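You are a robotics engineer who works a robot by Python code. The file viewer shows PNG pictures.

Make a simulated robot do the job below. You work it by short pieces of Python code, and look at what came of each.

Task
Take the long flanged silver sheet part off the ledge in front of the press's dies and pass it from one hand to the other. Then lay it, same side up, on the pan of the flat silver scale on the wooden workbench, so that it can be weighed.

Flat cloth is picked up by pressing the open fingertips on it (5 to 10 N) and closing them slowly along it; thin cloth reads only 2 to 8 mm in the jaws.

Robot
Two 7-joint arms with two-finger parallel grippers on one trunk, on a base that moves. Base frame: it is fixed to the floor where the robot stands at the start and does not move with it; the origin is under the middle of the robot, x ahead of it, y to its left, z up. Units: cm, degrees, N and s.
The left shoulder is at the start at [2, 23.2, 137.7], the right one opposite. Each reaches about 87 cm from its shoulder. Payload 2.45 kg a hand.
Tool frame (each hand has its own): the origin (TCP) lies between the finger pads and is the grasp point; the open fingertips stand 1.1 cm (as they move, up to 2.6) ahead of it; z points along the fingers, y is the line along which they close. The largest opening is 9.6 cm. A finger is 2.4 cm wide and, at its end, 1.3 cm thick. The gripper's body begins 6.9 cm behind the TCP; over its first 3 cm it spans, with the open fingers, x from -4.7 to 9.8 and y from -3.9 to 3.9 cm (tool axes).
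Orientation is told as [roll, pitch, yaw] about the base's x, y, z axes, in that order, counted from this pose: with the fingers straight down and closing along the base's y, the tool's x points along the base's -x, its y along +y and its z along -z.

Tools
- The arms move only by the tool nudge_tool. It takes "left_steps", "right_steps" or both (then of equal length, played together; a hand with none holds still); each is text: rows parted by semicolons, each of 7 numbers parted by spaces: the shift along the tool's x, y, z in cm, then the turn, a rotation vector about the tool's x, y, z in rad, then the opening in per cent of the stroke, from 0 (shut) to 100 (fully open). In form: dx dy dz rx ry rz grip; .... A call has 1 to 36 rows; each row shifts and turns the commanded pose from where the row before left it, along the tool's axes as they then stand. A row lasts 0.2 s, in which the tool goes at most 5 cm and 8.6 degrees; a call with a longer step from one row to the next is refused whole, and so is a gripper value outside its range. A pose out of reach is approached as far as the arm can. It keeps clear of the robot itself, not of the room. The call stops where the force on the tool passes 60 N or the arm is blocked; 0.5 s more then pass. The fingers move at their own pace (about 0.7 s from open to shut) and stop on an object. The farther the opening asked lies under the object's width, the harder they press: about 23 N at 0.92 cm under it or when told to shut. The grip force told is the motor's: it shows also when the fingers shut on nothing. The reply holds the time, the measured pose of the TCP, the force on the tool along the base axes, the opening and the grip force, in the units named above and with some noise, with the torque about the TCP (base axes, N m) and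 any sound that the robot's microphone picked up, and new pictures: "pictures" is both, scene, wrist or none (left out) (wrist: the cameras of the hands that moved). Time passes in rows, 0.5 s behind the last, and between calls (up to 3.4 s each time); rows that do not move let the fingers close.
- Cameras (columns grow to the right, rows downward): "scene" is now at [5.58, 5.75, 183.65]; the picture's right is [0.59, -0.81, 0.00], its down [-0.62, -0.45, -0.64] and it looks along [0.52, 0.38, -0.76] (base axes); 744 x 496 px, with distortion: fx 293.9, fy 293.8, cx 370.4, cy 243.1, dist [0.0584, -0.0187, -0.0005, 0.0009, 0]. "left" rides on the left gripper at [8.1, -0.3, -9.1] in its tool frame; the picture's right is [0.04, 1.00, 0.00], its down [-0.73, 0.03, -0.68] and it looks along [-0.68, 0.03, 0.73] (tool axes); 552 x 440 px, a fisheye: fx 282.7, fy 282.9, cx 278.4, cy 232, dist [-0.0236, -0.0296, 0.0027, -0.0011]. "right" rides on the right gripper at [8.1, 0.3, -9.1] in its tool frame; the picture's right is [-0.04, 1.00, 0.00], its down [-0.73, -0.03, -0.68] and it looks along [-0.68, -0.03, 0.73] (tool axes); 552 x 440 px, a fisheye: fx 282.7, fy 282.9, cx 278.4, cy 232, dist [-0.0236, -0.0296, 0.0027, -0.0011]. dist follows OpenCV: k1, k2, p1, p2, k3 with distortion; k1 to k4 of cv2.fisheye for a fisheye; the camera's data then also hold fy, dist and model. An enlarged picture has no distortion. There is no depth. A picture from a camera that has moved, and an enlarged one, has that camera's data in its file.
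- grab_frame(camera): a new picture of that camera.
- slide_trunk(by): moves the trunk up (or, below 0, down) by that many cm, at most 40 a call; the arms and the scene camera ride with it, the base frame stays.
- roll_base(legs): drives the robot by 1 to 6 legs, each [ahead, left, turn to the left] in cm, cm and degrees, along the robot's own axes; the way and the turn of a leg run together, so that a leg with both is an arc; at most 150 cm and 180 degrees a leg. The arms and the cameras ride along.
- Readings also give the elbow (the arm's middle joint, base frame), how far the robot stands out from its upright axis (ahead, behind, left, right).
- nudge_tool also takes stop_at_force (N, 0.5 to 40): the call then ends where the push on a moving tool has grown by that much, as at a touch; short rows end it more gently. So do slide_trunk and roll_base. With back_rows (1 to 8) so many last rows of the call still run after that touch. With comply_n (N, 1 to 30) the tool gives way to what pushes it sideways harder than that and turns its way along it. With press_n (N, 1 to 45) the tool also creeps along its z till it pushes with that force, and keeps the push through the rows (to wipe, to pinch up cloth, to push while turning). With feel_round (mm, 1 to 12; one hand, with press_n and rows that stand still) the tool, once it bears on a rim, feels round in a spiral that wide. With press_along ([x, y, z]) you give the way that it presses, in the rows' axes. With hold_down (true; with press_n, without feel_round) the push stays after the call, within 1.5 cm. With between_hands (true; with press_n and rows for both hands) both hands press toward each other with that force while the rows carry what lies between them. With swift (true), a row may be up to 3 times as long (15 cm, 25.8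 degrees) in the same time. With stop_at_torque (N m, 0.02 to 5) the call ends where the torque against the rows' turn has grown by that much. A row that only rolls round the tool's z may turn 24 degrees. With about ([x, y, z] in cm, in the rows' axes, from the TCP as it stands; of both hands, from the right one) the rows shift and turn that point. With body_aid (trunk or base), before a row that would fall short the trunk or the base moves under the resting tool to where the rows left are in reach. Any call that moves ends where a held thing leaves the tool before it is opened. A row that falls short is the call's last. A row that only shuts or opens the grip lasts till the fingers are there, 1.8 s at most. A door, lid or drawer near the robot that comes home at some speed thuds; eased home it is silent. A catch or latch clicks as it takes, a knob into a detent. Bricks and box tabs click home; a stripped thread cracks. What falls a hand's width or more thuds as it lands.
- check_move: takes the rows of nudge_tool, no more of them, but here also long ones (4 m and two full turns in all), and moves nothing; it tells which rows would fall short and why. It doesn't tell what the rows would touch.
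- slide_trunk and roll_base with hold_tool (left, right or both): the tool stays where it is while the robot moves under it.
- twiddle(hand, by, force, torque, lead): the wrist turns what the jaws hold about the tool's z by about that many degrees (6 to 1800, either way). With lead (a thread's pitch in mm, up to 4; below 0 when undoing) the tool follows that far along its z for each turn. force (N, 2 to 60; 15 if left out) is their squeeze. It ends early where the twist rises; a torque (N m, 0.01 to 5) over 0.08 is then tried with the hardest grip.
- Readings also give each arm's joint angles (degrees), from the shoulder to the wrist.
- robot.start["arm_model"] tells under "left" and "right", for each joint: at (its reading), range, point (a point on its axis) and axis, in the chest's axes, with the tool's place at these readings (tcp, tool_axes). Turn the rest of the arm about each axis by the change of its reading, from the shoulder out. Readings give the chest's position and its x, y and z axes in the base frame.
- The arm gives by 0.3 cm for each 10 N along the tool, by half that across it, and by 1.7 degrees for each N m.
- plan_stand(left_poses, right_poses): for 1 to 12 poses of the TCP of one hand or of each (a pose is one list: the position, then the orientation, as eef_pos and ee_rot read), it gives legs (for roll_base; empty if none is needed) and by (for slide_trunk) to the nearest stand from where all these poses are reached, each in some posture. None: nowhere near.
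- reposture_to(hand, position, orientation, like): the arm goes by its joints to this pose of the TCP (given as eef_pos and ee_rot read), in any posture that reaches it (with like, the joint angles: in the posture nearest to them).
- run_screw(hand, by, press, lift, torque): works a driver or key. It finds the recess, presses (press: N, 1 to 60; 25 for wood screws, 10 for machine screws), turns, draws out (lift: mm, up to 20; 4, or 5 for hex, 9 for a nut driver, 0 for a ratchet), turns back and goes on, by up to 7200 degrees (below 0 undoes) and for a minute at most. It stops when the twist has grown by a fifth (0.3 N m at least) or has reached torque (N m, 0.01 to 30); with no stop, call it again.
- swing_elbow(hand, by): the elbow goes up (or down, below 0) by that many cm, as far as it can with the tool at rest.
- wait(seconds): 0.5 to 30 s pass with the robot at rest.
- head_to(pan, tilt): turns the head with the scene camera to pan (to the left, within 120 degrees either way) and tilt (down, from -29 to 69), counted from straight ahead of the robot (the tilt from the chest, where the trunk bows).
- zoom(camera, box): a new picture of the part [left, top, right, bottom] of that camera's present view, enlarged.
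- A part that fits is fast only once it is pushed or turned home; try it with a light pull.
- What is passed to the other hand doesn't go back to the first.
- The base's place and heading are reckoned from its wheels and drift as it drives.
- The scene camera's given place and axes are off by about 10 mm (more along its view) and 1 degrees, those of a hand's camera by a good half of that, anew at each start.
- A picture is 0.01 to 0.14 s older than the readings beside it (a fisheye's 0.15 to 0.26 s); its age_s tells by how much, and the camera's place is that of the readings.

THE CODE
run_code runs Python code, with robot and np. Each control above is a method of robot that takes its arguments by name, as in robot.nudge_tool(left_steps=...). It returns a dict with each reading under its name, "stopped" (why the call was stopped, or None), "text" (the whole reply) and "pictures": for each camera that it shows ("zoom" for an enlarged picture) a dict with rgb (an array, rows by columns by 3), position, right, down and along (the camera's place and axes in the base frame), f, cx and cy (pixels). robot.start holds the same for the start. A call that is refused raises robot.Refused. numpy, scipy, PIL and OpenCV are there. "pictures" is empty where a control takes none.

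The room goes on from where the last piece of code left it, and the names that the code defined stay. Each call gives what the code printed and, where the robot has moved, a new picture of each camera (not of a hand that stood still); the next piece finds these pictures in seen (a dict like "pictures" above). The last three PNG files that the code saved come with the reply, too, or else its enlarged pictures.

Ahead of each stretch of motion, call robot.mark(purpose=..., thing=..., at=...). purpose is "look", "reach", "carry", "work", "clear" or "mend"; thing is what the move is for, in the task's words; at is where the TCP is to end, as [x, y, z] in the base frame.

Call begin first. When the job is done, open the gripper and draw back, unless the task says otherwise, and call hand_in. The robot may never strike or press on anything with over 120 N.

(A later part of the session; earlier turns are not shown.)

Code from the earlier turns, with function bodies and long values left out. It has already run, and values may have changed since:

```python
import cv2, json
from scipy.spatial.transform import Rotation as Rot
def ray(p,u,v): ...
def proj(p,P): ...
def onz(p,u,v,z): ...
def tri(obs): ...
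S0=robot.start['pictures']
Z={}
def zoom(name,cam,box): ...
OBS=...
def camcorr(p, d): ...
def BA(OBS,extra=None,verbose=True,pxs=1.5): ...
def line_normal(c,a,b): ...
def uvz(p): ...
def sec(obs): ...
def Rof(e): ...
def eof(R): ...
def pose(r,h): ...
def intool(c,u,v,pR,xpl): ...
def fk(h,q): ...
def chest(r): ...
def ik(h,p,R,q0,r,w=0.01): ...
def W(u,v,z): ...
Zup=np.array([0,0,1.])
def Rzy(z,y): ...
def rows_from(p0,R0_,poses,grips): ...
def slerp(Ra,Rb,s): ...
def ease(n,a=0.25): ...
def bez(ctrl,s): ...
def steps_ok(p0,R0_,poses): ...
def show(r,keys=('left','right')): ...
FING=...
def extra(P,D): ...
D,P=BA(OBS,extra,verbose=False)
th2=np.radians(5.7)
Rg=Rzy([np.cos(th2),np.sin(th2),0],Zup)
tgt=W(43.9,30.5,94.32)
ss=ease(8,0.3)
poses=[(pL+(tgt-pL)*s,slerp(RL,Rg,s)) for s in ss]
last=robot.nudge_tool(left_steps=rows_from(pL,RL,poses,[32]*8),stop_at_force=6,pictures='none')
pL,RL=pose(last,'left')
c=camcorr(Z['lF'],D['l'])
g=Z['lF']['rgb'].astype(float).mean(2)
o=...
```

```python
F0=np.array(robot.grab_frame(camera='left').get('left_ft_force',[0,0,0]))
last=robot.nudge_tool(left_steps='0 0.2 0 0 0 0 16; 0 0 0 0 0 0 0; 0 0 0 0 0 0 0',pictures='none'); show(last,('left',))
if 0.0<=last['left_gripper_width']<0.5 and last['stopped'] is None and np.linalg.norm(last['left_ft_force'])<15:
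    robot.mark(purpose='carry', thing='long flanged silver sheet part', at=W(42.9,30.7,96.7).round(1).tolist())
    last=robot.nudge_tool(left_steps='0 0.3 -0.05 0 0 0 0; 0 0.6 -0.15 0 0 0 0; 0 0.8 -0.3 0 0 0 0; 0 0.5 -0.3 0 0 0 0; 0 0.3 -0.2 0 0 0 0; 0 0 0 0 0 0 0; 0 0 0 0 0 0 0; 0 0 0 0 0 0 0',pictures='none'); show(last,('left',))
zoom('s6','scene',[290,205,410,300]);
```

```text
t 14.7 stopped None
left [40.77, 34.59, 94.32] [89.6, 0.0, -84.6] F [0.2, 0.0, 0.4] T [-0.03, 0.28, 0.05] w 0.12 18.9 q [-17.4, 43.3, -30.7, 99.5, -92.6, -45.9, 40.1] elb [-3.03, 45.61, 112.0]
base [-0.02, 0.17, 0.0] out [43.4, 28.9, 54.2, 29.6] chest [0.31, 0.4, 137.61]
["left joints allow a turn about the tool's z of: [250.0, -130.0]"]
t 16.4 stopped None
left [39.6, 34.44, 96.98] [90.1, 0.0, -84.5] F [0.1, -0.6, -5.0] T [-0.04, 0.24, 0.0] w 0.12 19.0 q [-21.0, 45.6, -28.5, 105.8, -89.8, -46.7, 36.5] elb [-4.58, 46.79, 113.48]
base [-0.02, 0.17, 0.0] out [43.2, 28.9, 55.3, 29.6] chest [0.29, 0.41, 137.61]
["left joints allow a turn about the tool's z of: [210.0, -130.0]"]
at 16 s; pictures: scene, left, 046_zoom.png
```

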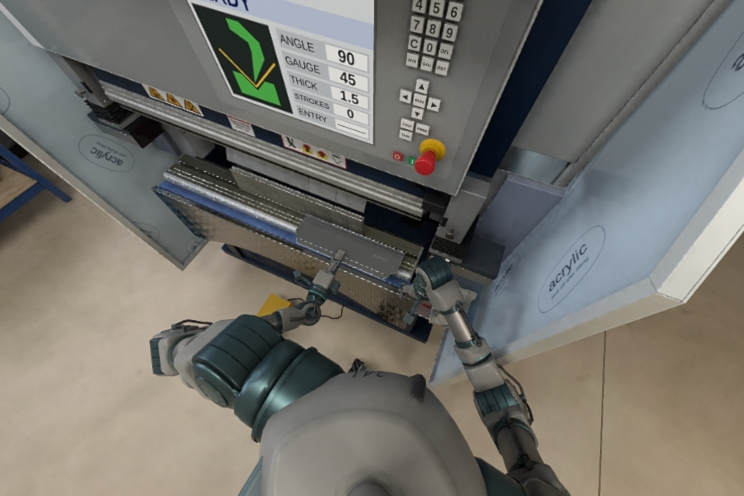

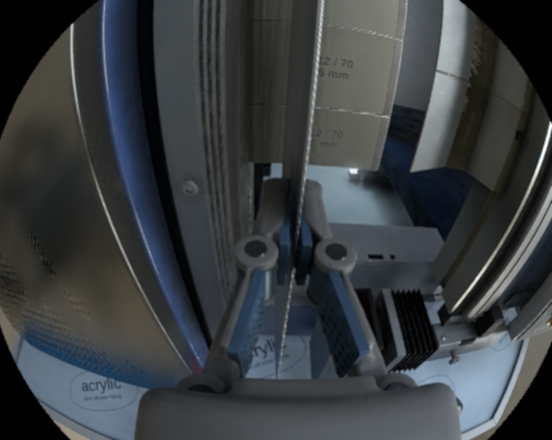

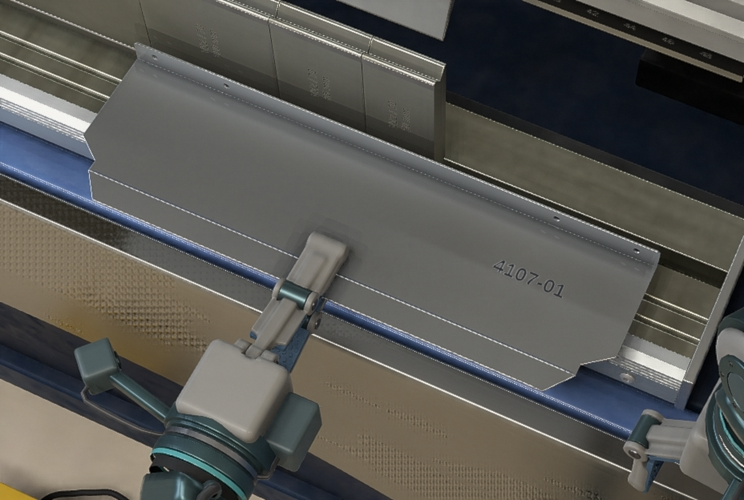

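```python
pL,RL=pose(last,'left')
tgt=np.array([31.,36.,101.])
ss=ease(8,0.35)
poses=[(bez([pL,pL+[-4,0,1],tgt],s),RL) for s in ss]
rows=rows_from(pL,RL,poses,[0]*8)
print(robot.check_move(left_steps=rows)['text'])
robot.mark(purpose='carry', thing='long flanged silver sheet part', at=tgt.tolist())
last=robot.nudge_tool(left_steps=rows,pictures='none'); show(last)
def simlegs(start,legs,arc=True):
    x,y,h=start; out=[]
    for a,l,t in legs:
        h0=h
        for i in range(40):
            hh=np.radians(h+t/80 if arc else h0)
            x+=(a*np.cos(hh)-l*np.sin(hh))/40; y+=(a*np.sin(hh)+l*np.cos(hh))/40; h+=t/40; out.append((x,y,h))
    return out
def segd(p,a,b):
    a=np.array(a,float);b=np.array(b,float);t=np.clip((p-a)@(b-a)/((b-a)@(b-a)),0,1);return np.linalg.norm(p-a-t*(b-a))
low={'table':[(-20,-60),(-32.4,-1),(-123,-17)],'pedal':[(33,72),(8,70),(7,85),(32,87)],'cable':[(33,75),(34,40)]}
high={'doorL':[(18,132),(60,125)],'doorR':[(32,-17),(70,-5)],'dies':[(52,15),(42,120)]}
foot=[(sx*29,sy*y) for sx in(1,-1) for sy in (1,-1) for y in (24.5,17)]+[(0,24),(0,-24),(15,25),(15,-25),(-15,25),(-15,-25)]
up=[(43,5),(43,17),(39,55),(28,-25),(22,-30),(-15,55),(0,58)]
def clear(path):
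    res={}
    for obs,pts in ((low,foot),(high,up)):
        for k,pl in obs.items():
            m=1e9
            for x,y,h in path:
                c,s=np.cos(np.radians(h)),np.sin(np.radians(h))
                for a,b in pts:
                    p=np.array([x+a*c-b*s,y+a*s+b*c]); m=min(m,min(segd(p,pl[i],pl[i+1]) for i in range(len(pl)-1)))
            res[k]=round(m,1)
    return res
for legs in ([[0.5,28,0],[-45,22,0],[0,85,0]],[[0.5,28,0],[-40,18,0],[0,100,95]],):
  for arc in (True,False):
    p=simlegs((0,0,0),legs,arc); print(legs,arc,np.round(p[-1],1),clear(p))
```

```text
every row is in reach
t 18.4 stopped None
left [31.21, 36.05, 100.99] [90.1, 0.0, -84.5] F [-0.2, 1.0, -4.6] T [0.01, 0.24, 0.04] w 0.12 19.5 q [-39.3, 55.3, -23.5, 118.7, -91.4, -56.5, 38.7] elb [-8.99, 50.85, 120.1]
right [38.01, 5.11, 100.01] [-0.1, 0.1, 0.0] F [-0.5, 0.1, 0.0] T [0.0, -0.02, 0.01] w 9.6 0.0 q [31.9, -0.8, -52.1, 96.6, 27.0, -115.4, 60.0] elb [21.73, -20.2, 109.67]
base [-0.02, 0.17, 0.0] out [43.2, 29.0, 59.4, 29.6] chest [0.26, 0.38, 137.58]
["left joints allow a turn about the tool's z of: [210.0, -130.0]"]
[[0.5, 28, 0], [-45, 22, 0], [0, 85, 0]] True [-44.5 135.    0. ] {'table': np.float64(0.1), 'pedal': np.float64(6.3), 'cable': np.float64(4.1), 'doorL': np.float64(19.5), 'doorR': np.float64(3.9), 'dies': np.float64(5.6)}
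[[0.5, 28, 0], [-45, 22, 0], [0, 85, 0]] False [-44.5 135.    0. ] {'table': np.float64(0.1), 'pedal': np.float64(6.3), 'cable': np.float64(4.1), 'doorL': np.float64(19.5), 'doorR': np.float64(3.9), 'dies': np.float64(5.6)}
[[0.5, 28, 0], [-40, 18, 0], [0, 100, 95]] True [-105.1  106.1   95. ] {'table': np.float64(0.1), 'pedal': np.float64(7.2), 'cable': np.float64(4.1), 'doorL': np.float64(32.3), 'doorR': np.float64(3.9), 'dies': np.float64(5.6)}
[[0.5, 28, 0], [-40, 18, 0], [0, 100, 95]] False [-39.5 146.   95. ] {'table': np.float64(0.1), 'pedal': np.float64(7.2), 'cable': np.float64(4.1), 'doorL': np.float64(21.9), 'doorR': np.float64(3.9), 'dies': np.float64(5.6)}
at 18 s; pictures: scene, left
```

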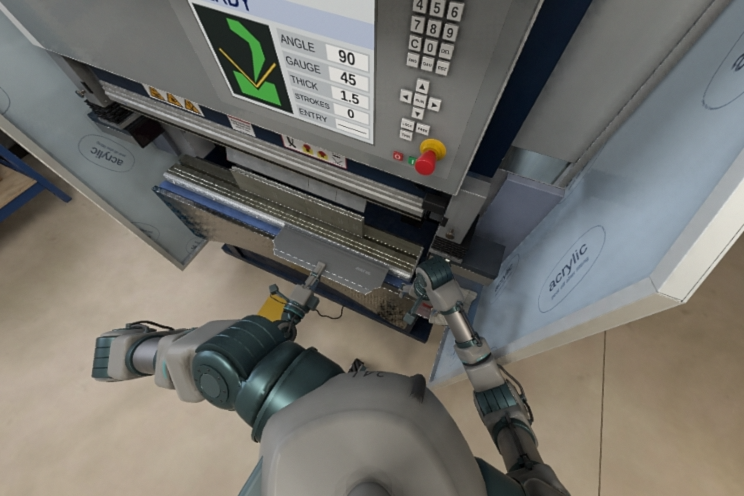

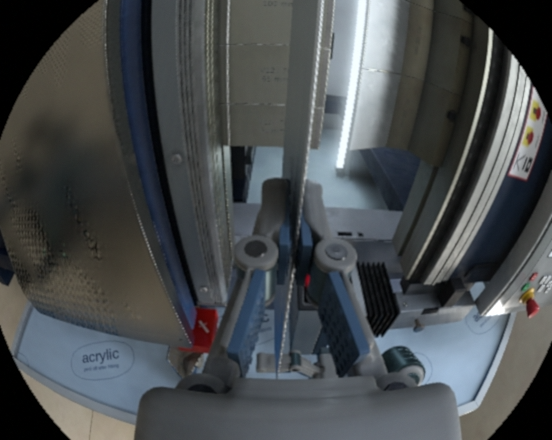

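```python
zoom('lU','left',[360,100,552,330]); zoom('sU','scene',[280,120,480,250]);
```

```text
at 18 s; pictures: 051_zoom.png, 052_zoom.png
```

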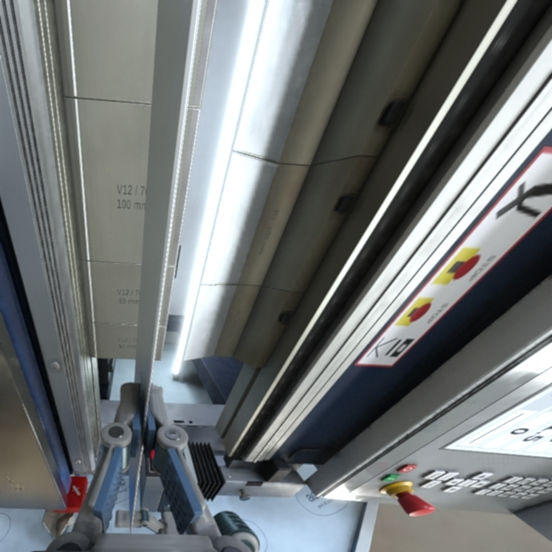

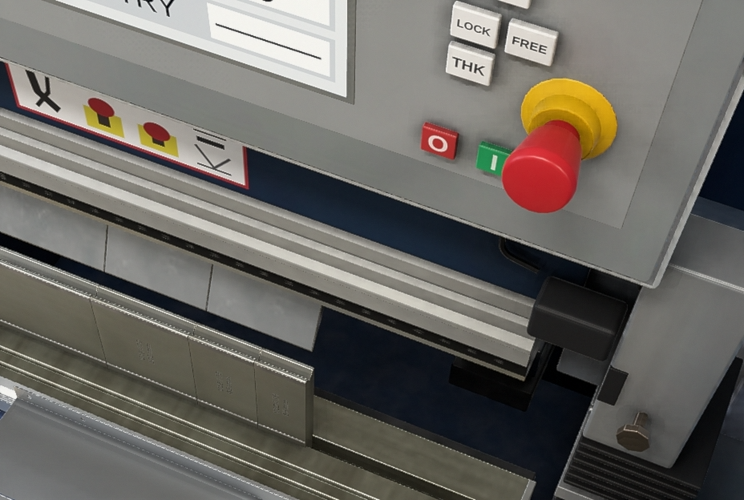

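```python
C={n:camcorr(Z[n],D[n[0]]) for n in Z}
for nm,a,b in [('estop',(424,511),(540,180)),('O',(406,468),(438,142)),('sticker',(356,365),(248,189)),('panelcorner',(320,494),(655,286)),('railend',(228,463),(525,378))]:
    X,e=tri([(C['lU'],*a),(C['sU'],*b)]); print(nm,uvz(X),e)
cp,cR=chest(last); print([uvz(p) for p in fk('right',last['right_joint angles'])[2]@cR.T+cp])
```

```text
estop [ 39.4   10.37 150.2 ] [0.34, 0.34]
O [ 43.85  16.23 145.92] [0.17, 0.17]
sticker [ 50.02  30.44 130.74] [0.15, 0.15]
panelcorner [ 44.99   4.33 140.71] [0.47, 0.47]
railend [ 49.7    9.06 121.81] [0.68, 0.68]
[array([  0.35, -16.35, 137.7 ]), array([ -0.31, -23.41, 137.69]), array([  5.12, -23.78, 128.96]), array([ 19.58, -22.39, 109.58]), array([ 26.68, -14.78, 111.5 ]), array([ 37.95,   1.07, 120.75]), array([ 37.95,   1.08, 115.25])]
at 18 s; pictures: none, as the robot has not moved
```

```python
robot.mark(purpose='carry', thing='long flanged silver sheet part', at=[-144,134,101])
r=robot.head_to(pan=0,tilt=46)
last=robot.roll_base(legs=[[0.3,27,0],[-42,20,0],[2,100,95.3]]); show(last); H4=last['pictures']['scene']; r4=last
```

```text
t 29.2 stopped None
left [-145.91, 137.72, 100.96] [90.1, 0.0, 11.9] F [-0.6, 0.9, -4.2] T [-0.25, -0.04, -0.04] w 0.12 19.6 q [-39.2, 55.1, -23.6, 118.9, -91.3, -56.4, 38.2] elb [-156.08, 96.0, 120.03]
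right [-115.94, 147.82, 99.94] [0.1, 0.1, 96.4] F [-0.3, 0.6, -1.1] T [0.01, 0.01, -0.01] w 9.6 0.0 q [31.8, -0.6, -52.0, 96.9, 27.1, -115.4, 60.0] elb [-89.07, 134.56, 109.58]
base [-106.69, 110.83, 96.3] out [43.2, 30.4, 59.3, 29.6] chest [-107.21, 110.92, 137.69]
['cut short: leg 3']
at 29 s; pictures: scene, right, left
```

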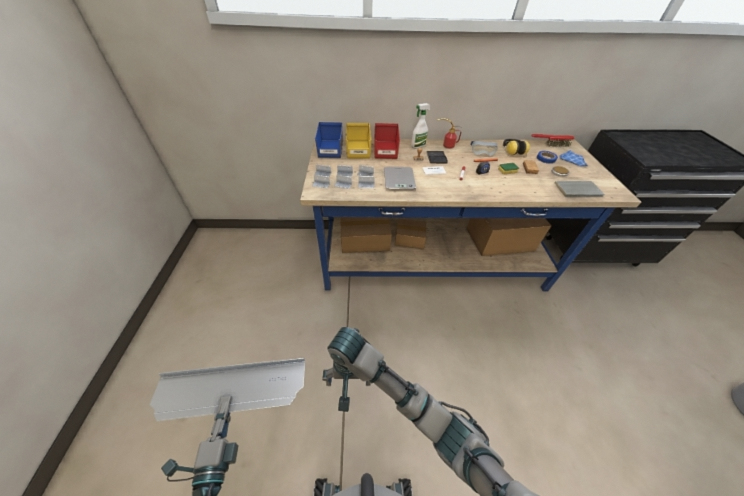

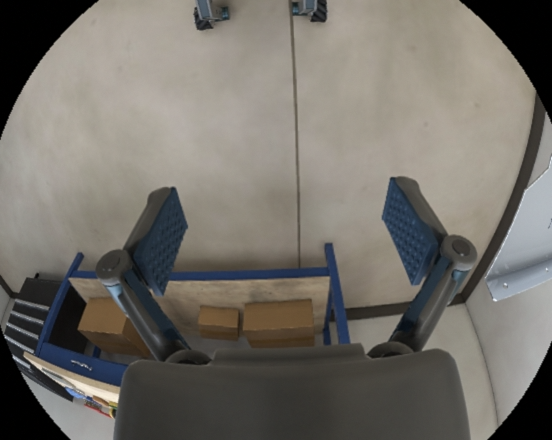

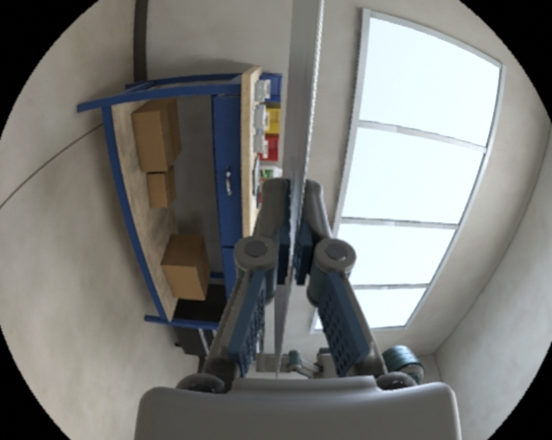

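```python
print(last['text'][-400:])
zoom('sC','scene',[295,115,465,220]); zoom('lC','left',[215,50,300,250]); zoom('sC2','scene',[370,155,430,197]);
```

```text
nt angles: [31.8, -0.6, -52.0, 96.9, 27.1, -115.4, 60.0]
right_elbow: [-89.07, 134.56, 109.58]
trunk travel left (down, up): [-54.4, 2.3]
robot x, y, heading: [-106.69, 110.83, 96.3]
stands out: [43.2, 30.4, 59.3, 29.6]
chest position: [-107.21, 110.92, 137.69]
chest axes: [[-0.1115, 0.9938, -0.0024], [-0.9938, -0.1116, -0.0028], [-0.003, 0.0021, 1.0]]
head pan, tilt: [-0.1, 46.0]
cut short: leg 3
at 29 s; pictures: 056_zoom.png, 057_zoom.png, 058_zoom.png
```

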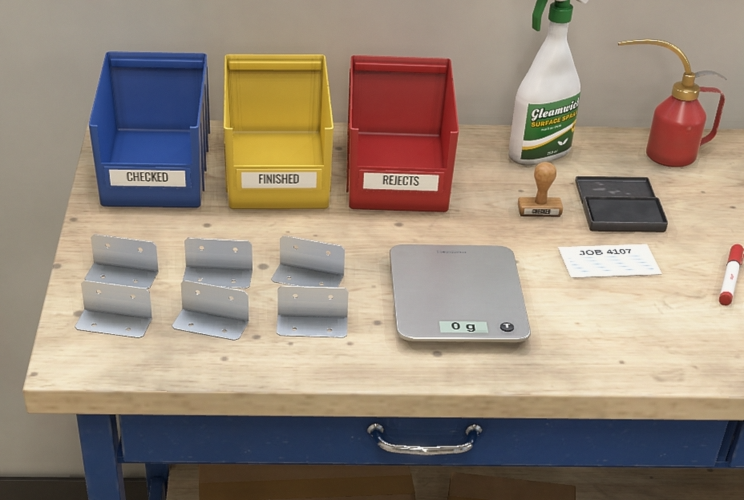

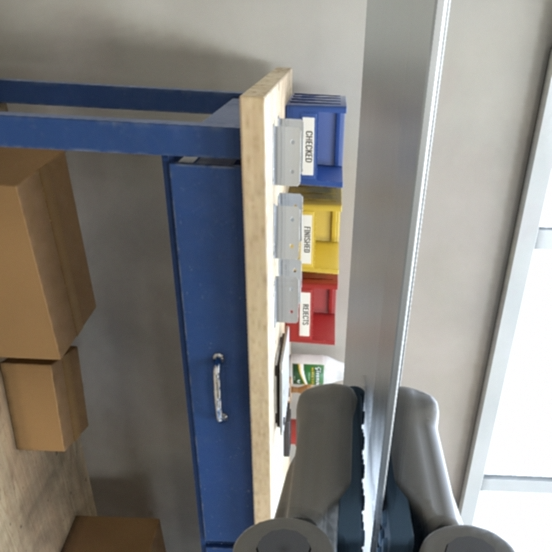

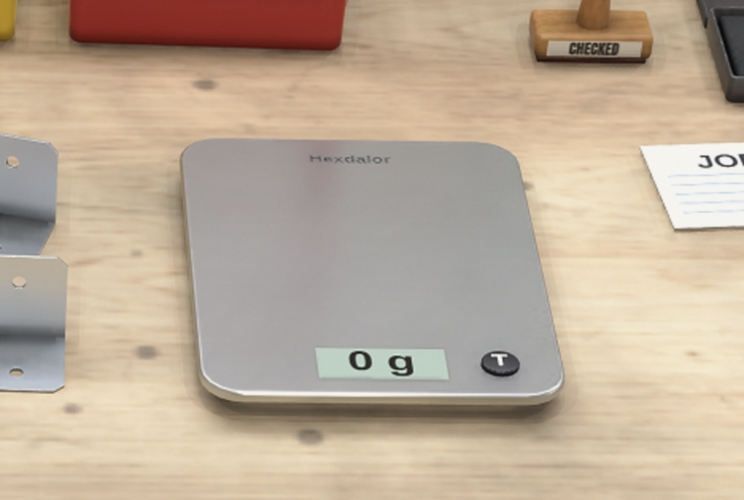

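```python
C={n:camcorr(Z[n],D[n[0]]) for n in Z}
def rob(r):
    x,y,h=r['robot x, y, heading']; return np.array([x,y,0.]),Rot.from_euler('z',h,degrees=True).as_matrix()
def torob(p,r):
    o,R=rob(r); return R.T@(np.array(p)-o)
def fromrob(p,r):
    o,R=rob(r); return R@np.array(p,float)+o
X,e=tri([(C['sC'],23,389),(C['lC'],263,97)]); print('corner',X,torob(X,last),e)
X,e=tri([(C['sC'],27,412),(C['lC'],241,95)]); print('corner low',X,torob(X,last),e)
X,e=tri([(C['sC'],92,235),(C['lC'],302,120)]); print('bracket top',X,torob(X,last),e)
cH4=camcorr(H4,D['s'])
print('feet',torob(onz(cH4,327,290,0),last),torob(onz(cH4,545,291,0),last))
zb=88.0
for nm,q in {'cornerL':(302,200),'cornerR':(641,201)}.items(): print(nm,torob(onz(cH4,*q,zb),last))
pan=[torob(onz(C['sC2'],*q,zb+2),last) for q in [(203,393),(566,396),(515,143),(181,139)]]; print('pan',pan)
print('key',torob(onz(C['sC2'],500,361,zb+2.2),last),'disp',[torob(onz(C['sC2'],*q,zb+2),last) for q in [(316,348),(444,349),(449,379)]])
for nm,q in {'brF base':(346,337),'brF bend':(347,320),'brR bend':(342,277),'bin':(349,209),'bin2':(447,212),'stamp':(519,217),'ink':(586,231),'paper':(571,277),'pen':(724,305)}.items(): print(nm,torob(onz(C['sC'],*q,zb),last))
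print('part',[torob(onz(cH4,*q,100.9),last) for q in [(157,420),(289,405),(151,403),(304,388)]],torob(last['left_eef_pos'],last))
```

```text
corner [-156.09  237.97   90.02] [131.79  35.15  90.02] [0.43, 0.43]
corner low [-156.07  237.65   86.85] [131.47  35.17  86.85] [0.33, 0.33]
bracket top [-153.83  265.87   94.59] [159.27  29.85  94.59] [0.52, 0.52]
feet [138.67  29.4    0.  ] [ 141.19 -137.07    0.  ]
cornerL [134.47  35.35  88.  ]
cornerR [ 138.09 -147.34   88.  ]
pan [array([144.27,  -9.95,  90.  ]), array([144.62, -27.02,  90.  ]), array([166.93, -26.87,  90.  ]), array([166.61,  -9.69,  90.  ])]
key [147.08 -24.13  90.2 ] disp [array([148.14, -15.48,  90.  ]), array([148.28, -21.6 ,  90.  ]), array([145.81, -21.62,  90.  ])]
brF base [147.1   -3.41  88.  ]
brF bend [150.97  -3.58  88.  ]
brR bend [161.29  -3.01  88.  ]
bin [179.63  -4.19  88.  ]
bin2 [179.39 -18.66  88.  ]
stamp [178.41 -29.22  88.  ]
ink [174.87 -38.63  88.  ]
paper [162.52 -34.8   88.  ]
pen [156.37 -54.82  88.  ]
part [array([ 28.22,  51.39, 100.9 ]), array([ 31.2 ,  20.12, 100.9 ]), array([ 32.01,  54.77, 100.9 ]), array([ 35.25,  16.96, 100.9 ])] [ 31.03  36.03 100.96]
at 29 s; pictures: none, as the robot has not moved
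```

```python
pL,RL=pose(last,'left'); c=C['lC']
def onplane_t(c,u,v,pR,ax,val):
    p,R=pR; o,d=ray(c,u,v); o=R.T@(o-p); d=R.T@d
    return o+d*(val-o[ax])/d[ax]
print('front edge',[onplane_t(c,*q,(pL,RL),2,-1.45) for q in [(445,10),(410,290)]],'rear edge',[onplane_t(c,*q,(pL,RL),2,9.45) for q in [(367,10),(349,290)]])
from scipy.optimize import minimize
poly=np.array([(18.9,0),(18.9,6.95),(17.15,8.35),(17.1,9.1),(15.7,11.0),(-15.7,11.0),(-17.1,9.1),(-17.15,8.35),(-18.9,6.95),(-18.9,0)])
def partpoly(cx,cy,phi,side=1):
    a=np.array([np.sin(np.radians(phi)),np.cos(np.radians(phi))]); m=side*np.array([a[1],-a[0]])
    return np.array([np.array([cx,cy])+p[0]*a+(4.6-p[1])*m for p in poly])
def pdist(pp,q): return -cv2.pointPolygonTest(pp.astype(np.float32),(float(q[0]),float(q[1])),True)
k=0.985
for phi in (25,30,35,40,45):
  for sh in ((2,-2),(3,-2),(3,-3),(4,-2),(4,-3)):
    cx,cy=155.6*k+sh[0],-18.4*k+sh[1]; pp=partpoly(cx,cy,phi)
    print(phi,sh,'brk',round(pdist(pp,(161.5*k,-3.0)),1),'key',round(pdist(pp,(147.1*k,-24.1*k))-0.9,1),'disp',round(pdist(pp,(148.3*k,-21.6*k)),1),'bin',round(179.4*k-pp[:,0].max(),1),'stamp',round(pdist(pp,(178.4*k,-29))))
```

```text
front edge [array([ 7.88,  0.18, -1.45]), array([ 5.18,  0.2 , -1.45])] rear edge [array([ 6.97, -0.19,  9.45]), array([ 0.39, -0.16,  9.45])]
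25 (2, -2) brk -0.0 key 0.6 disp 1.4 bin 9.3 stamp 18
25 (3, -2) brk -0.2 key 1.5 disp 2.3 bin 8.3 stamp 17
25 (3, -3) brk 0.8 key 1.9 disp 2.8 bin 8.3 stamp 16
25 (4, -2) brk -0.0 key 2.4 disp 3.3 bin 7.3 stamp 16
25 (4, -3) brk 1.0 key 2.8 disp 3.7 bin 7.3 stamp 15
30 (2, -2) brk 0.2 key -0.1 disp 1.0 bin 8.0 stamp 18
30 (3, -2) brk 0.3 key 0.7 disp 1.8 bin 7.0 stamp 17
30 (3, -3) brk 1.3 key 1.2 disp 2.3 bin 7.0 stamp 16
30 (4, -2) brk 0.6 key 1.6 disp 2.7 bin 6.0 stamp 16
30 (4, -3) brk 1.4 key 2.1 disp 3.2 bin 6.0 stamp 15
35 (2, -2) brk 0.6 key -0.9 disp 0.5 bin 6.8 stamp 17
35 (3, -2) brk 1.1 key -0.1 disp 1.3 bin 5.8 stamp 16
35 (3, -3) brk 1.9 key 0.5 disp 1.9 bin 5.8 stamp 16
35 (4, -2) brk 1.9 key 0.8 disp 2.1 bin 4.8 stamp 16
35 (4, -3) brk 2.5 key 1.3 disp 2.7 bin 4.8 stamp 15
40 (2, -2) brk 1.7 key -1.7 disp -0.1 bin 5.8 stamp 17
40 (3, -2) brk 2.5 key -0.9 disp 0.7 bin 4.8 stamp 16
40 (3, -3) brk 3.1 key -0.3 disp 1.3 bin 4.8 stamp 15
40 (4, -2) brk 3.2 key -0.1 disp 1.4 bin 3.8 stamp 15
40 (4, -3) brk 3.9 key 0.5 disp 2.1 bin 3.8 stamp 15
45 (2, -2) brk 3.0 key -2.5 disp -0.7 bin 4.8 stamp 16
45 (3, -2) brk 3.7 key -1.8 disp -0.0 bin 3.8 stamp 15
45 (3, -3) brk 4.4 key -1.1 disp 0.7 bin 3.8 stamp 15
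45 (4, -2) brk 4.4 key -1.1 disp 0.7 bin 2.8 stamp 15
45 (4, -3) brk 5.1 key -0.4 disp 1.4 bin 2.8 stamp 14
at 29 s; pictures: none, as the robot has not moved
```

```python
rr={'chest position':[0.28,0.38,137.6],'chest axes':np.eye(3).tolist()}
def frames(phi,tilt):
    m=np.array([np.cos(np.radians(phi)),-np.sin(np.radians(phi)),0]); t=np.radians(tilt)
    b=m*np.cos(t)+Zup*np.sin(t); n=-m*np.sin(t)+Zup*np.cos(t)
    return b,n,Rzy(b,n),Rzy(-n,-b)
qL0=np.array(last['left_joint angles']);qR0=np.array(last['right_joint angles'])
for pl,phi,tilt in [((38,4,104),35,25),((40,2,104),35,25),((40,0,105),40,25),((38,-2,104),35,25),((42,4,104),35,30)]:
    b,n,RLh,RRh=frames(phi,tilt); pl=np.array(pl,float); pr=pl+9.5*b+3*n
    q,e,pts=ik('left',pl,RLh,qL0,rr); print(pl,phi,tilt,'\n L',q.round(0),round(e,2),pts[3],pts[5])
    q,e,pts=ik('right',pr+3*n,RRh,np.array([45,30,-45,90,60,-100,0.]),rr); print(' Rpre',q.round(0),round(e,2),pts[3],pts[5])
    q,e,pts=ik('right',pr,RRh,q,rr); print(' R',pr,q.round(0),round(e,2),pts[3],pts[5])
for pr in [(58.6,-18,94.8),(58.6,-12,94.8),(56,-18,94.8)]:
    b,n,_,RRp=frames(35,0); q2,e,pts=ik('right',np.array(pr),RRp,q,rr); print('place',pr,q2.round(0),round(e,2),pts[3],pts[5])
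print('rail',torob(tri([(cH4,330,272),(camcorr(seen['left'],D['l']),110,108)])[0],last))
```

```text
[ 38.   4. 104.] 35 25 
 L [   5.   32.  -61.   98. -132.  -48.   60.] 0.03 [  6.03  38.99 107.49] [22.64 14.73 95.29]
 Rpre [  71.    9.  -81.  105.   52. -115.   31.] 0.03 [ 34.64 -25.9  127.19] [ 35.84   5.5  132.18]
 R [ 44.01  -0.21 110.73] [  70.   11.  -83.  104.   50. -111.   30.] 0.0 [ 34.22 -26.75 126.19] [ 36.86   4.79 129.46]
[ 40.   2. 104.] 35 25 
 L [   8.   28.  -62.   94. -130.  -47.   60.] 0.03 [  7.76  37.11 106.86] [24.64 12.74 95.29]
 Rpre [  69.   12.  -78.  105.   49. -115.   26.] 0.02 [ 34.16 -27.54 126.27] [ 37.84   3.5  132.18]
 R [ 46.01  -2.21 110.73] [  68.   13.  -80.  103.   47. -111.   25.] 0.0 [ 33.69 -28.33 125.3 ] [ 38.86   2.79 129.46]
[ 40.   0. 105.] 40 25 
 L [  11.   28.  -64.   95. -131.  -44.   63.] 0.03 [  9.39  37.13 107.22] [25.63 12.03 96.29]
 Rpre [  73.   15.  -80.  107.   55. -115.   32.] 0.03 [ 34.47 -29.55 128.26] [ 37.98   1.69 133.18]
 R [ 45.62  -4.72 111.73] [  71.   17.  -82.  106.   52. -111.   31.] 0.0 [ 33.99 -30.38 127.23] [ 38.93   0.89 130.46]
[ 38.  -2. 104.] 35 25 
 L [   7.   24.  -63.   94. -130.  -46.   55.] 0.03 [  7.08  34.48 105.69] [22.64  8.74 95.29]
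 Rpre [  70.   19.  -79.  114.   52. -115.   29.] 0.03 [ 33.48 -31.76 126.72] [ 35.84  -0.5  132.18]
 R [ 44.01  -6.21 110.73] [  68.   21.  -81.  112.   49. -111.   27.] 0.0 [ 32.91 -32.57 125.78] [ 36.86  -1.21 129.46]
[ 42.   4. 104.] 35 30 
 L [  11.   28.  -62.   88. -134.  -53.   67.] 0.04 [  9.52  36.95 107.17] [27.32 14.26 93.7 ]
 Rpre [  72.    7.  -81.  100.   46. -115.   27.] 0.02 [ 34.82 -24.47 127.52] [ 37.84   6.91 131.84]
 R [ 47.51   0.14 111.35] [  70.    8.  -83.   98.   44. -111.   25.] 0.0 [ 34.48 -25.32 126.58] [ 39.05   6.06 129.24]
place (58.6, -18, 94.8) [ 60.  21. -70.  56.  62. -81. -22.] 0.04 [ 31.04 -32.67 121.79] [ 58.56 -17.99 115.47]
place (58.6, -12, 94.8) [ 60.  13. -71.  53.  60. -81. -18.] 0.04 [ 32.03 -28.44 121.71] [ 58.55 -12.   115.47]
place (56, -18, 94.8) [ 58.  25. -71.  66.  62. -82. -17.] 0.03 [ 29.81 -35.16 121.25] [ 55.97 -17.99 115.47]
rail [136.69  24.81  23.61]
at 29 s; pictures: none, as the robot has not moved
```

```python
robot.mark(purpose='carry', thing='long flanged silver sheet part', at=fromrob([101.5+31,36-7,101],last).round(1).tolist())
last=robot.roll_base(legs=[[101.5,-7,0]]); show(last); H5=last['pictures']['scene']; r5=last
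zoom('sD','scene',[330,210,530,370]); zoom('lD','left',[170,60,300,380]); zoom('rD','right',[20,200,420,380]);
```

```text
t 34.6 stopped None
left [-150.83, 238.66, 100.91] [90.1, 0.0, 11.8] F [0.8, -0.7, -4.1] T [-0.21, -0.01, 0.0] w 0.12 19.6 q [-39.4, 55.3, -23.5, 118.7, -91.4, -56.6, 38.7] elb [-160.94, 197.34, 120.38]
right [-120.77, 248.85, 99.85] [-0.1, 0.1, 96.2] F [0.1, -1.3, 1.2] T [0.0, -0.01, 0.0] w 9.6 0.0 q [31.9, -0.8, -52.2, 96.7, 27.0, -115.4, 60.1] elb [-93.73, 235.61, 109.64]
base [-111.28, 212.22, 96.0] out [43.0, 30.0, 59.4, 29.6] chest [-111.9, 212.02, 137.58]
[]
at 35 s; pictures: scene, right, left, 060_zoom.png, 061_zoom.png, 062_zoom.png
```

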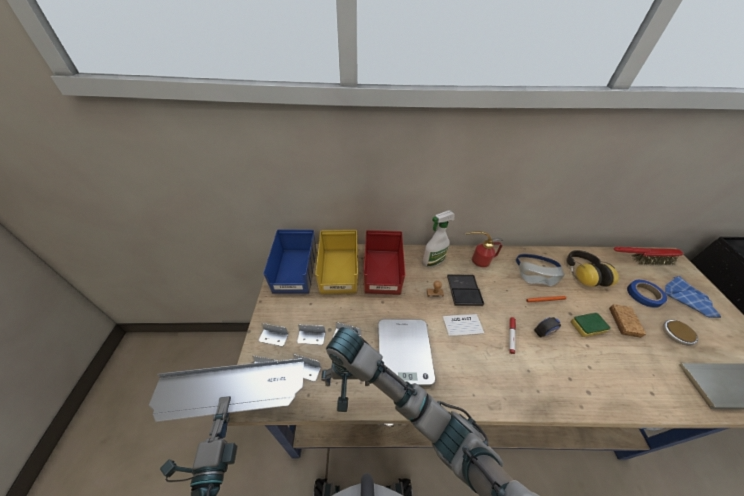

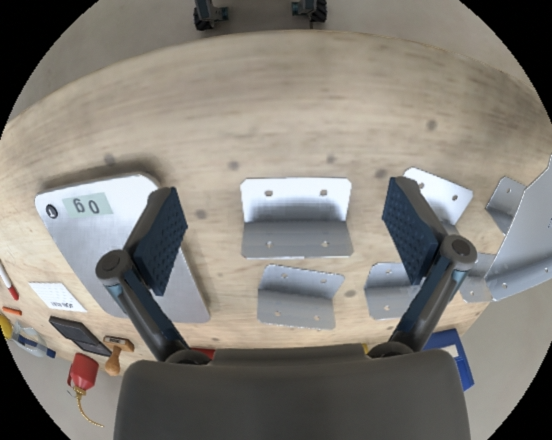

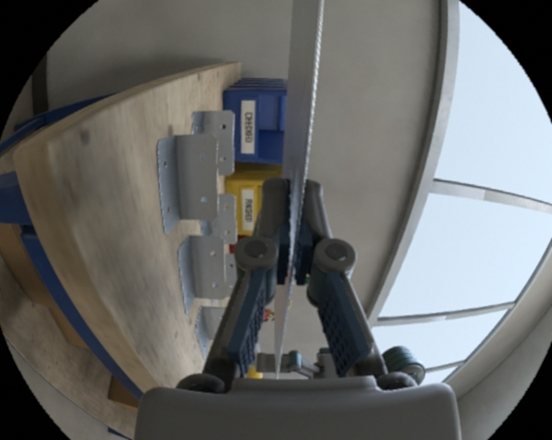

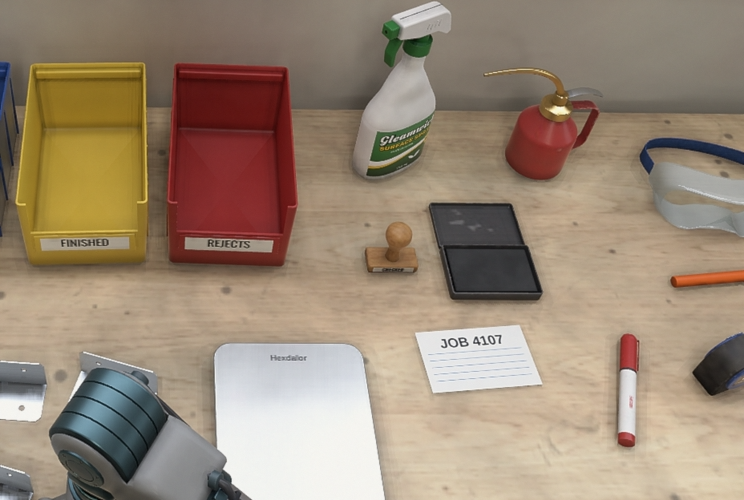

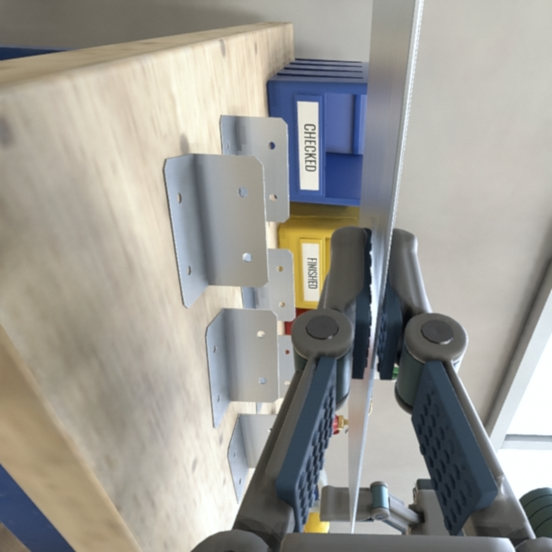

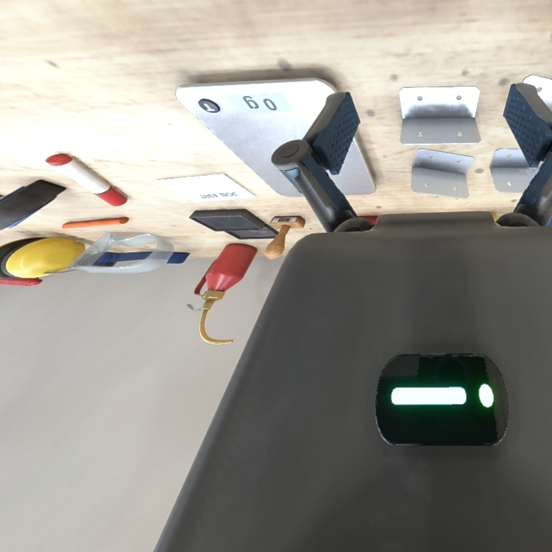

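```python
Z['r5']=seen['right']; Z['l5']=seen['left']
zoom('sE','scene',[345,305,465,395]); zoom('rE','right',[30,160,190,260]); zoom('rF','right',[150,165,370,340]);
```

```text
at 35 s; pictures: 064_zoom.png, 065_zoom.png, 066_zoom.png
```

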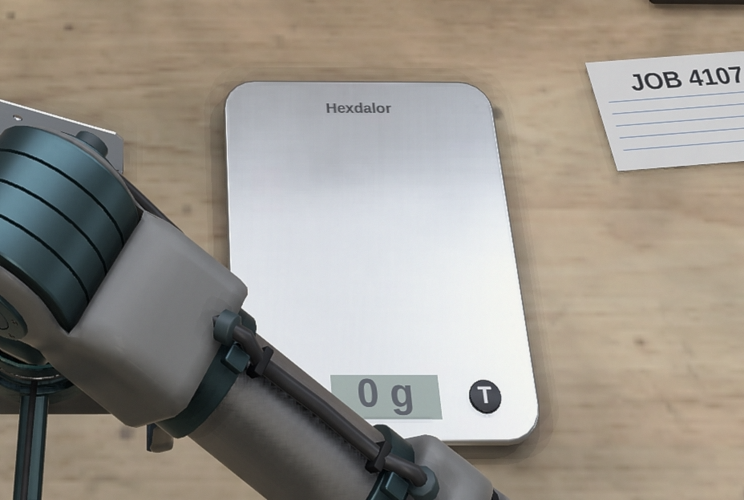

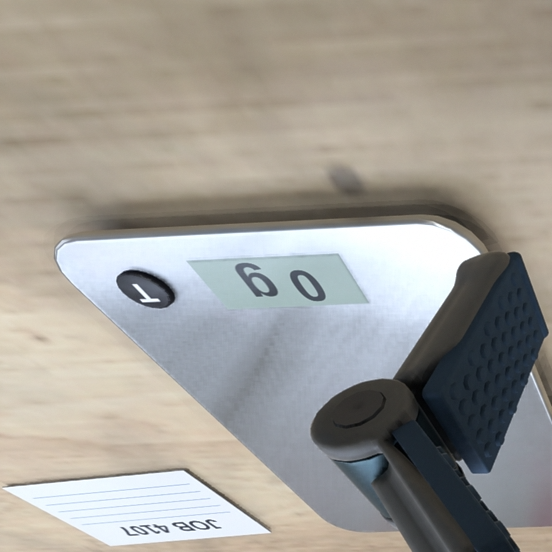

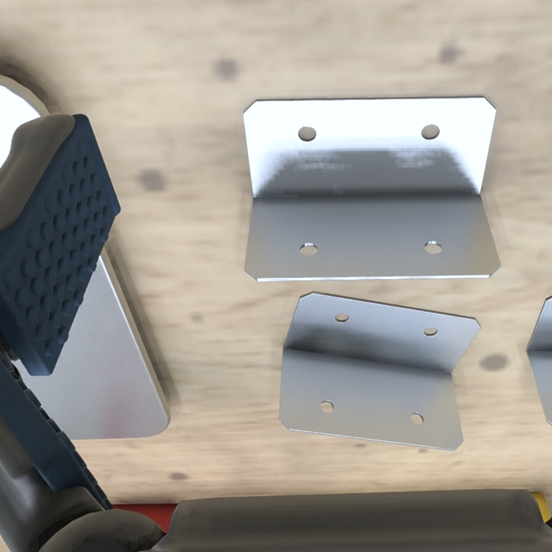

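```python
zoom('sF','scene',[235,310,365,400]); zoom('sG','scene',[140,340,320,440]); zoom('rG','right',[470,140,552,310]);
```

```text
at 35 s; pictures: 067_zoom.png, 068_zoom.png, 069_zoom.png
```

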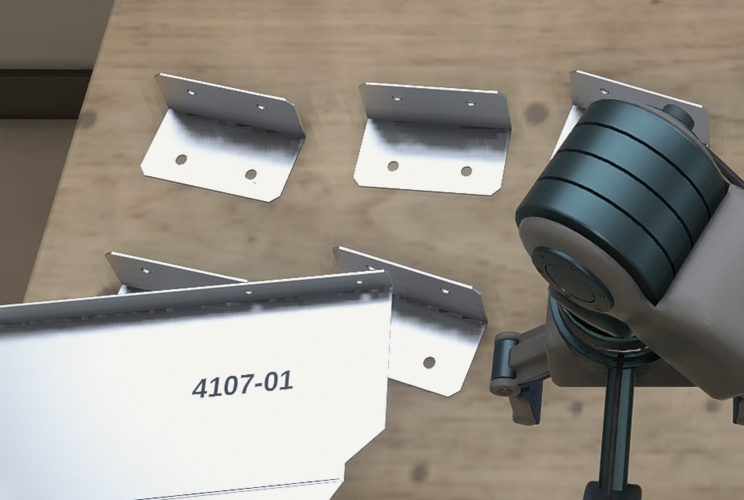

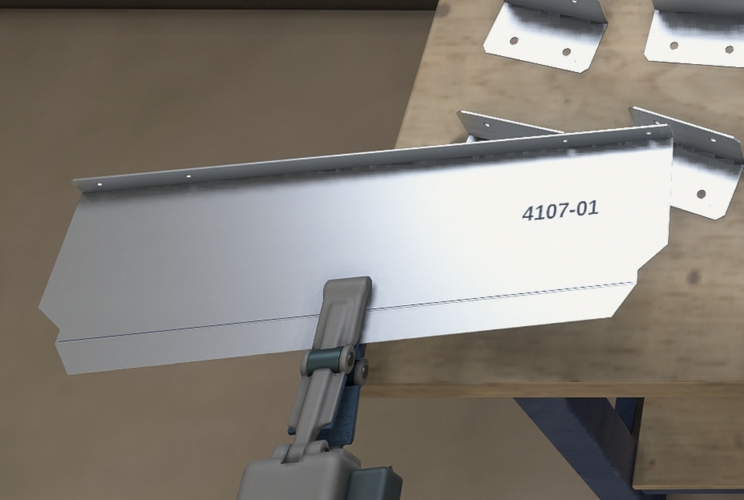

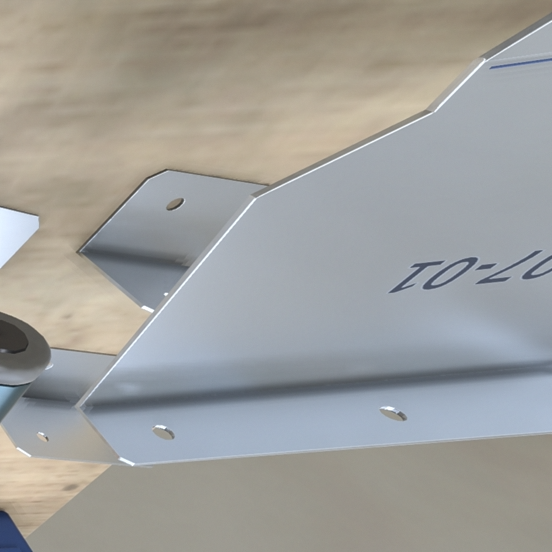

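```python
OBS.update({
'b_dFL':[('sE',331,375),('rE',369,304)],'b_dFR':[('sE',438,375),('rE',224,308)],'b_dNR':[('sE',442,419),('rE',187,261)],
'b_key':[('sE',485,395),('rE',145,289)],
'b_pNL':[('sE',618,171),('rE',185,470)],'b_pFL':[('sE',585,63),('rE',271,533)],'b_pNR':[('sD',543,385),('rE',2,487)],'b_pFR':[('sD',520,325),('rE',109,546)],
'b_brL':[('sF',577,70),('rF',457,449)],'b_brR':[('sF',703,105),('rF',287,429)],
'b_h1':[('lD',189,270),('rG',176,203)],'b_h2':[('sF',445,291),('lD',262,381)],'b_h3':[('sF',375,265),('lD',261,334)],'b_h4':[('sF',429,362),('lD',219,397),('r5',453,197)],
'b_h5':[('sF',146,270),('lD',243,192)],'b_h6':[('sF',192,91),('lD',272,146)],'b_h7':[('sF',261,107),('lD',272,196),('rG',43,437)][:2],
'h_hole3':[('sF',360,282),('rG',163,432)],'h_hole4':[('sF',249,292),('rG',393,414)],'h_ch1R':[('sF',385,429),('rG',254,195)],'h_ch2R':[('sF',345,463),('rG',431,111)],'h_f1R':[('sF',344,480),('rG',484,60)],'h_rtopR':[('sF',386,269),('rG',133,465)],
})
def extra2(P,D):
    r=extra(P,D)
    zs=np.array([P[k][2] for k in ('b_pNL','b_pFL','b_pNR','b_pFR','b_h1','b_h4')])-[0,0,0,0,.15,.15]; r+=list((zs-zs.mean())/0.2)
    return r
D,P=BA(OBS,extra2,verbose=False); print(D)
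pL,RL=pose(last,'left')
for k in P:
    if k[:2] in('b_','h_'): print(k,torob(P[k],last),(RL.T@(P[k]-pL) if k[0]=='h' else ''),[np.round(proj(camcorr(Z[n],D[n[0]]),P[k])-[u,v],0).tolist() for n,u,v in OBS[k]])
C={n:camcorr(Z[n],D[n[0]]) for n in Z}
zp=np.mean([P[k][2] for k in ('b_dFL','b_dFR','b_dNR')]); print('pan z',zp)
print('pan',[torob(onz(C['sE'],*q,zp),last) for q in [(225,100),(229,265),(255,82),(465,82),(495,110),(538,415),(510,440),(440,440)]])
print('held',[onplane_t(C['sG'],*q,(pL,RL),1,yv) for q,yv in [((39,307),0.2),((668,243),0.2),((67,374),0.25),((612,317),0.25),((79,179),1.7),((667,124),1.7)]])
print('finger tip',[onplane_t(C['sG'],*q,(pL,RL),1,1.0) for q in [(325,278),(371,277)]])
```

```text
{'s': array([-0.47, -0.6 , -1.46,  0.63,  0.92, -0.8 ]), 'l': array([-0.5 , -0.17, -0.14,  0.67,  0.18, -0.8 ]), 'r': array([-0.33,  0.74, -0.2 ,  0.48,  0.65,  0.48])}
b_dFL [42.59 -9.22 92.34]  [[-0.0, -0.0], [-0.0, -0.0]]
b_dFR [ 42.59 -15.18  92.34]  [[0.0, 1.0], [0.0, 1.0]]
b_dNR [ 40.33 -15.15  92.26]  [[0.0, 0.0], [0.0, 0.0]]
b_key [ 41.54 -17.66  92.31]  [[0.0, 1.0], [0.0, 1.0]]
b_pNL [ 56.03 -28.01  90.46]  [[-0.0, -1.0], [-0.0, -1.0]]
b_pFL [ 63.49 -27.21  90.58]  [[-0.0, -1.0], [-0.0, -1.0]]
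b_pNR [ 57.31 -40.62  90.42]  [[-1.0, -1.0], [-0.0, -0.0]]
b_pFR [ 64.86 -39.93  90.51]  [[-0.0, -1.0], [-0.0, -0.0]]
b_brL [57.9  10.8  94.92]  [[-1.0, 0.0], [-1.0, 0.0]]
b_brR [55.73  2.96 94.86]  [[1.0, 0.0], [1.0, 0.0]]
b_h1 [42.   30.27 90.47]  [[0.0, 0.0], [0.0, 0.0]]
b_h2 [44.96 17.11 93.4 ]  [[-0.0, -0.0], [-0.0, 0.0]]
b_h3 [46.42 21.27 93.36]  [[-0.0, -0.0], [-0.0, 1.0]]
b_h4 [42.18 18.06 90.65]  [[-2.0, -1.0], [2.0, 0.0], [-30.0, -9.0]]
b_h5 [45.95 34.   93.35]  [[-0.0, -0.0], [-0.0, 0.0]]
b_h6 [56.92 34.07 93.44]  [[0.0, 0.0], [0.0, -0.0]]
b_h7 [56.05 29.78 93.26]  [[-0.0, -0.0], [-0.0, 1.0]]
h_hole3 [ 41.76  19.93 102.16] [-17.7    1.24   9.59] [[1.0, -1.0], [0.0, -1.0]]
h_hole4 [ 41.14  25.41 102.22] [-12.19   1.29   9.53] [[0.0, -1.0], [0.0, -0.0]]
h_ch1R [ 34.98  17.74 101.17] [-19.19   0.26   2.62] [[-0.0, 0.0], [-0.0, 0.0]]
h_ch2R [ 33.38  19.37 101.24] [-17.41   0.33   1.2 ] [[-0.0, 1.0], [-0.0, 0.0]]
h_f1R [ 32.55  19.25 101.29] [-17.44   0.38   0.36] [[-0.0, 2.0], [0.0, 1.0]]
h_rtopR [ 42.    18.61 103.  ] [-19.03   2.07   9.7 ] [[-1.0, 1.0], [-0.0, 0.0]]
pan z 92.3112094106841
pan [array([59.4 , -3.61, 92.31]), array([48.79, -3.67, 92.31]), array([60.69, -5.53, 92.31]), array([ 60.92, -18.82,  92.31]), array([ 59.  , -20.47,  92.31]), array([ 40.59, -20.42,  92.31]), array([ 39.26, -18.71,  92.31]), array([ 39.22, -14.91,  92.31])]
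held [array([18.71,  0.2 ,  2.4 ]), array([-19.18,   0.2 ,   2.74]), array([15.58,  0.25, -1.55]), array([-16.05,   0.25,  -1.34]), array([18.34,  1.7 ,  9.52]), array([-18.89,   1.7 ,   9.87])]
finger tip [array([1.57, 1.  , 2.26]), array([-1.22,  1.  ,  2.07])]
at 35 s; pictures: none, as the robot has not moved
```

```python
oB,RB=rob(last)
def w(p): return RB@np.array(p,float)+oB
print('bench edge',[torob(onz(C['sG'],*q,90.4),last) for q in [(420,381),(740,382)]])
pL,RL=pose(last,'left'); pR,RR=pose(last,'right')
# part frame in the left tool: origin at flange foot (middle, top face of the sheet); axes a(length), n(up), b(lip->flange)
Rpl=Rot.from_rotvec([np.radians(1.8),np.radians(0.4),0]).as_matrix(); ppl=np.array([-0.25,0.05,9.55])
partpts=np.array([(a,0,-b) for a in np.linspace(-18.9,18.9,21) for b in (0,3.5,7,11)]+[(a,1.9,0) for a in np.linspace(-18.9,18.9,41)])
def partworld(pl,Rl): return (Rl@(Rpl@partpts.T+ppl[:,None])).T+pl
def right_from_left(pl,Rl,h):
    Rp=Rl@Rpl; o=pl+Rl@ppl; n=Rp[:,1]; b=Rp[:,2]
    return o+h*n,Rzy(-n,-b)
def handpts(g):
    hw=g*0.048; tz=2.85 if g<50 else 1.1+1.75*(100-g)/50
    return np.array([(x,s*y,z) for s in(1,-1) for x in(1.2,-1.2) for y,z in((hw,tz),(hw+1.3,tz),(hw+2.3,tz-4.6))]+[(x,y,-6.9) for x in(-4.7,0,5,9.8) for y in(-3.9,3.9)])
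def plan_handover(pl_r,phi,tilt,n=26):
    b,nn,RLh,_=frames(phi,tilt); RLh=RB@RLh; plh=w(pl_r)
    prh,RRh=right_from_left(plh,RLh,6.2); nW=-RRh[:,2]
    lag=5
    sL=np.concatenate([np.zeros(lag),ease(n-lag,0.3)]); sR=ease(n,0.15)
    PL=[(bez([pL,pL+RB@[2,-8,4],plh+RB@[-1,12,0],plh],s),slerp(RL,RLh,s)) for s in sL]
    sRr=ease(n,0.15)
    PR=[(bez([pR,pR+RB@[3,-9,14],prh+RB@[3,-8,3],prh+3*nW,prh],1-(1-s)**1.35),slerp(RR,RRh,s2)) for s,s2 in zip(sR,sRr)]
    G=[100-(100-27)*min(1,s*1.6) for s in sR]
    return PL,PR,G
PL,PR,G=plan_handover((40,0,105.5),35,25)
print(steps_ok(pL,RL,PL),steps_ok(pR,RR,PR))
qL=np.array(last['left_joint angles']);qR=np.array(last['right_joint angles'])
for i,((a,A),(b,B),g) in enumerate(zip(PL,PR,G)):
    pw=partworld(a,A); hp=(B@handpts(g).T).T+b
    d=np.linalg.norm(pw[:,None]-hp[None],axis=2).min()
    qL,e1,ptsL=ik('left',a,A,qL,last); qR,e2,ptsR=ik('right',b,B,qR,last)
    if i%2==1: print(i,torob(a,last).round(0),torob(b,last).round(0),'gap',round(d,1),'zmin',pw[:,2].min().round(1),'wristL',torob(ptsL[5],last).round(0),qL.round(0),qR.round(0),round(e1,2),round(e2,2))
rl=rows_from(pL,RL,PL,[0]*len(PL)); rr_=rows_from(pR,RR,PR,G)
print(robot.check_move(left_steps=rl,right_steps=rr_)['text'])
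```

```text
bench edge [array([29.77, 34.9 , 90.4 ]), array([29.91, 13.58, 90.4 ])]
[2.87 3.23] [3.13 2.69]
1 [ 30.  37. 101.] [ 38.   4. 102.] gap 7.4 zmin 101.0 wristL [ 10.  34. 101.] [-39.  55. -23. 118. -91. -56.  40.] [  37.    2.  -56.   97.   34. -115.   64.] 0.0 0.01
3 [ 30.  37. 101.] [ 39.   1. 106.] gap 11.7 zmin 101.0 wristL [ 10.  34. 101.] [-39.  55. -23. 118. -91. -56.  40.] [  48.    9.  -61.  102.   48. -115.   67.] 0.0 0.01
5 [ 30.  36. 101.] [ 41.  -2. 110.] gap 16.1 zmin 101.0 wristL [ 10.  34. 101.] [-39.  55. -24. 118. -92. -56.  40.] [  57.   15.  -64.  105.   58. -115.   65.] 0.0 0.0
7 [ 31.  35. 101.] [ 43.  -4. 113.] gap 18.1 zmin 101.6 wristL [ 10.  34. 101.] [-38.  55. -24. 118. -93. -56.  40.] [  63.   18.  -65.  105.   63. -115.   60.] 0.0 0.0
9 [ 31.  33. 102.] [ 44.  -6. 115.] gap 17.3 zmin 102.3 wristL [ 11.  33. 101.] [-35.  54. -27. 119. -96. -54.  41.] [  67.   20.  -67.  105.   65. -115.   55.] 0.0 0.0
11 [ 33.  29. 103.] [ 45.  -6. 116.] gap 13.7 zmin 103.1 wristL [ 12.  30. 101.] [ -30.   52.  -30.  119. -101.  -51.   42.] [  70.   20.  -68.  105.   66. -115.   50.] 0.0 0.0
13 [ 34.  24. 104.] [ 45.  -6. 117.] gap 9.5 zmin 103.7 wristL [ 14.  27. 101.] [ -23.   47.  -35.  118. -106.  -47.   42.] [  72.   20.  -70.  105.   65. -115.   46.] 0.0 0.0
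15 [ 36.  18. 105.] [ 45.  -5. 117.] gap 5.6 zmin 104.1 wristL [ 17.  24. 100.] [ -16.   43.  -40.  115. -112.  -44.   44.] [  73.   19.  -72.  105.   64. -115.   42.] 0.0 0.0
17 [ 38.  13. 105.] [ 45.  -4. 117.] gap 3.8 zmin 104.5 wristL [19. 20. 99.] [  -9.   37.  -46.  111. -117.  -41.   46.] [  74.   18.  -74.  105.   62. -114.   39.] 0.0 0.0
19 [ 39.   7. 105.] [ 45.  -4. 116.] gap 1.9 zmin 104.8 wristL [22. 16. 98.] [  -2.   32.  -52.  105. -123.  -41.   50.] [  74.   17.  -76.  106.   61. -114.   35.] 0.0 0.0
21 [ 40.   3. 105.] [ 45.  -4. 116.] gap 1.5 zmin 105.0 wristL [23. 13. 97.] [   4.   28.  -57.  100. -127.  -42.   54.] [  75.   17.  -78.  107.   59. -113.   31.] 0.0 0.0
23 [ 40.   1. 105.] [ 45.  -4. 115.] gap 1.7 zmin 105.1 wristL [24. 11. 97.] [   7.   26.  -59.   97. -129.  -42.   56.] [  75.   17.  -79.  107.   58. -112.   28.] 0.0 0.0
25 [ 40.  -0. 106.] [ 45.  -4. 115.] gap 2.0 zmin 105.2 wristL [25. 11. 97.] [   8.   25.  -60.   96. -130.  -43.   57.] [  75.   17.  -80.  108.   57. -111.   27.] 0.0 0.0
every row is in reach
at 35 s; pictures: scene
```

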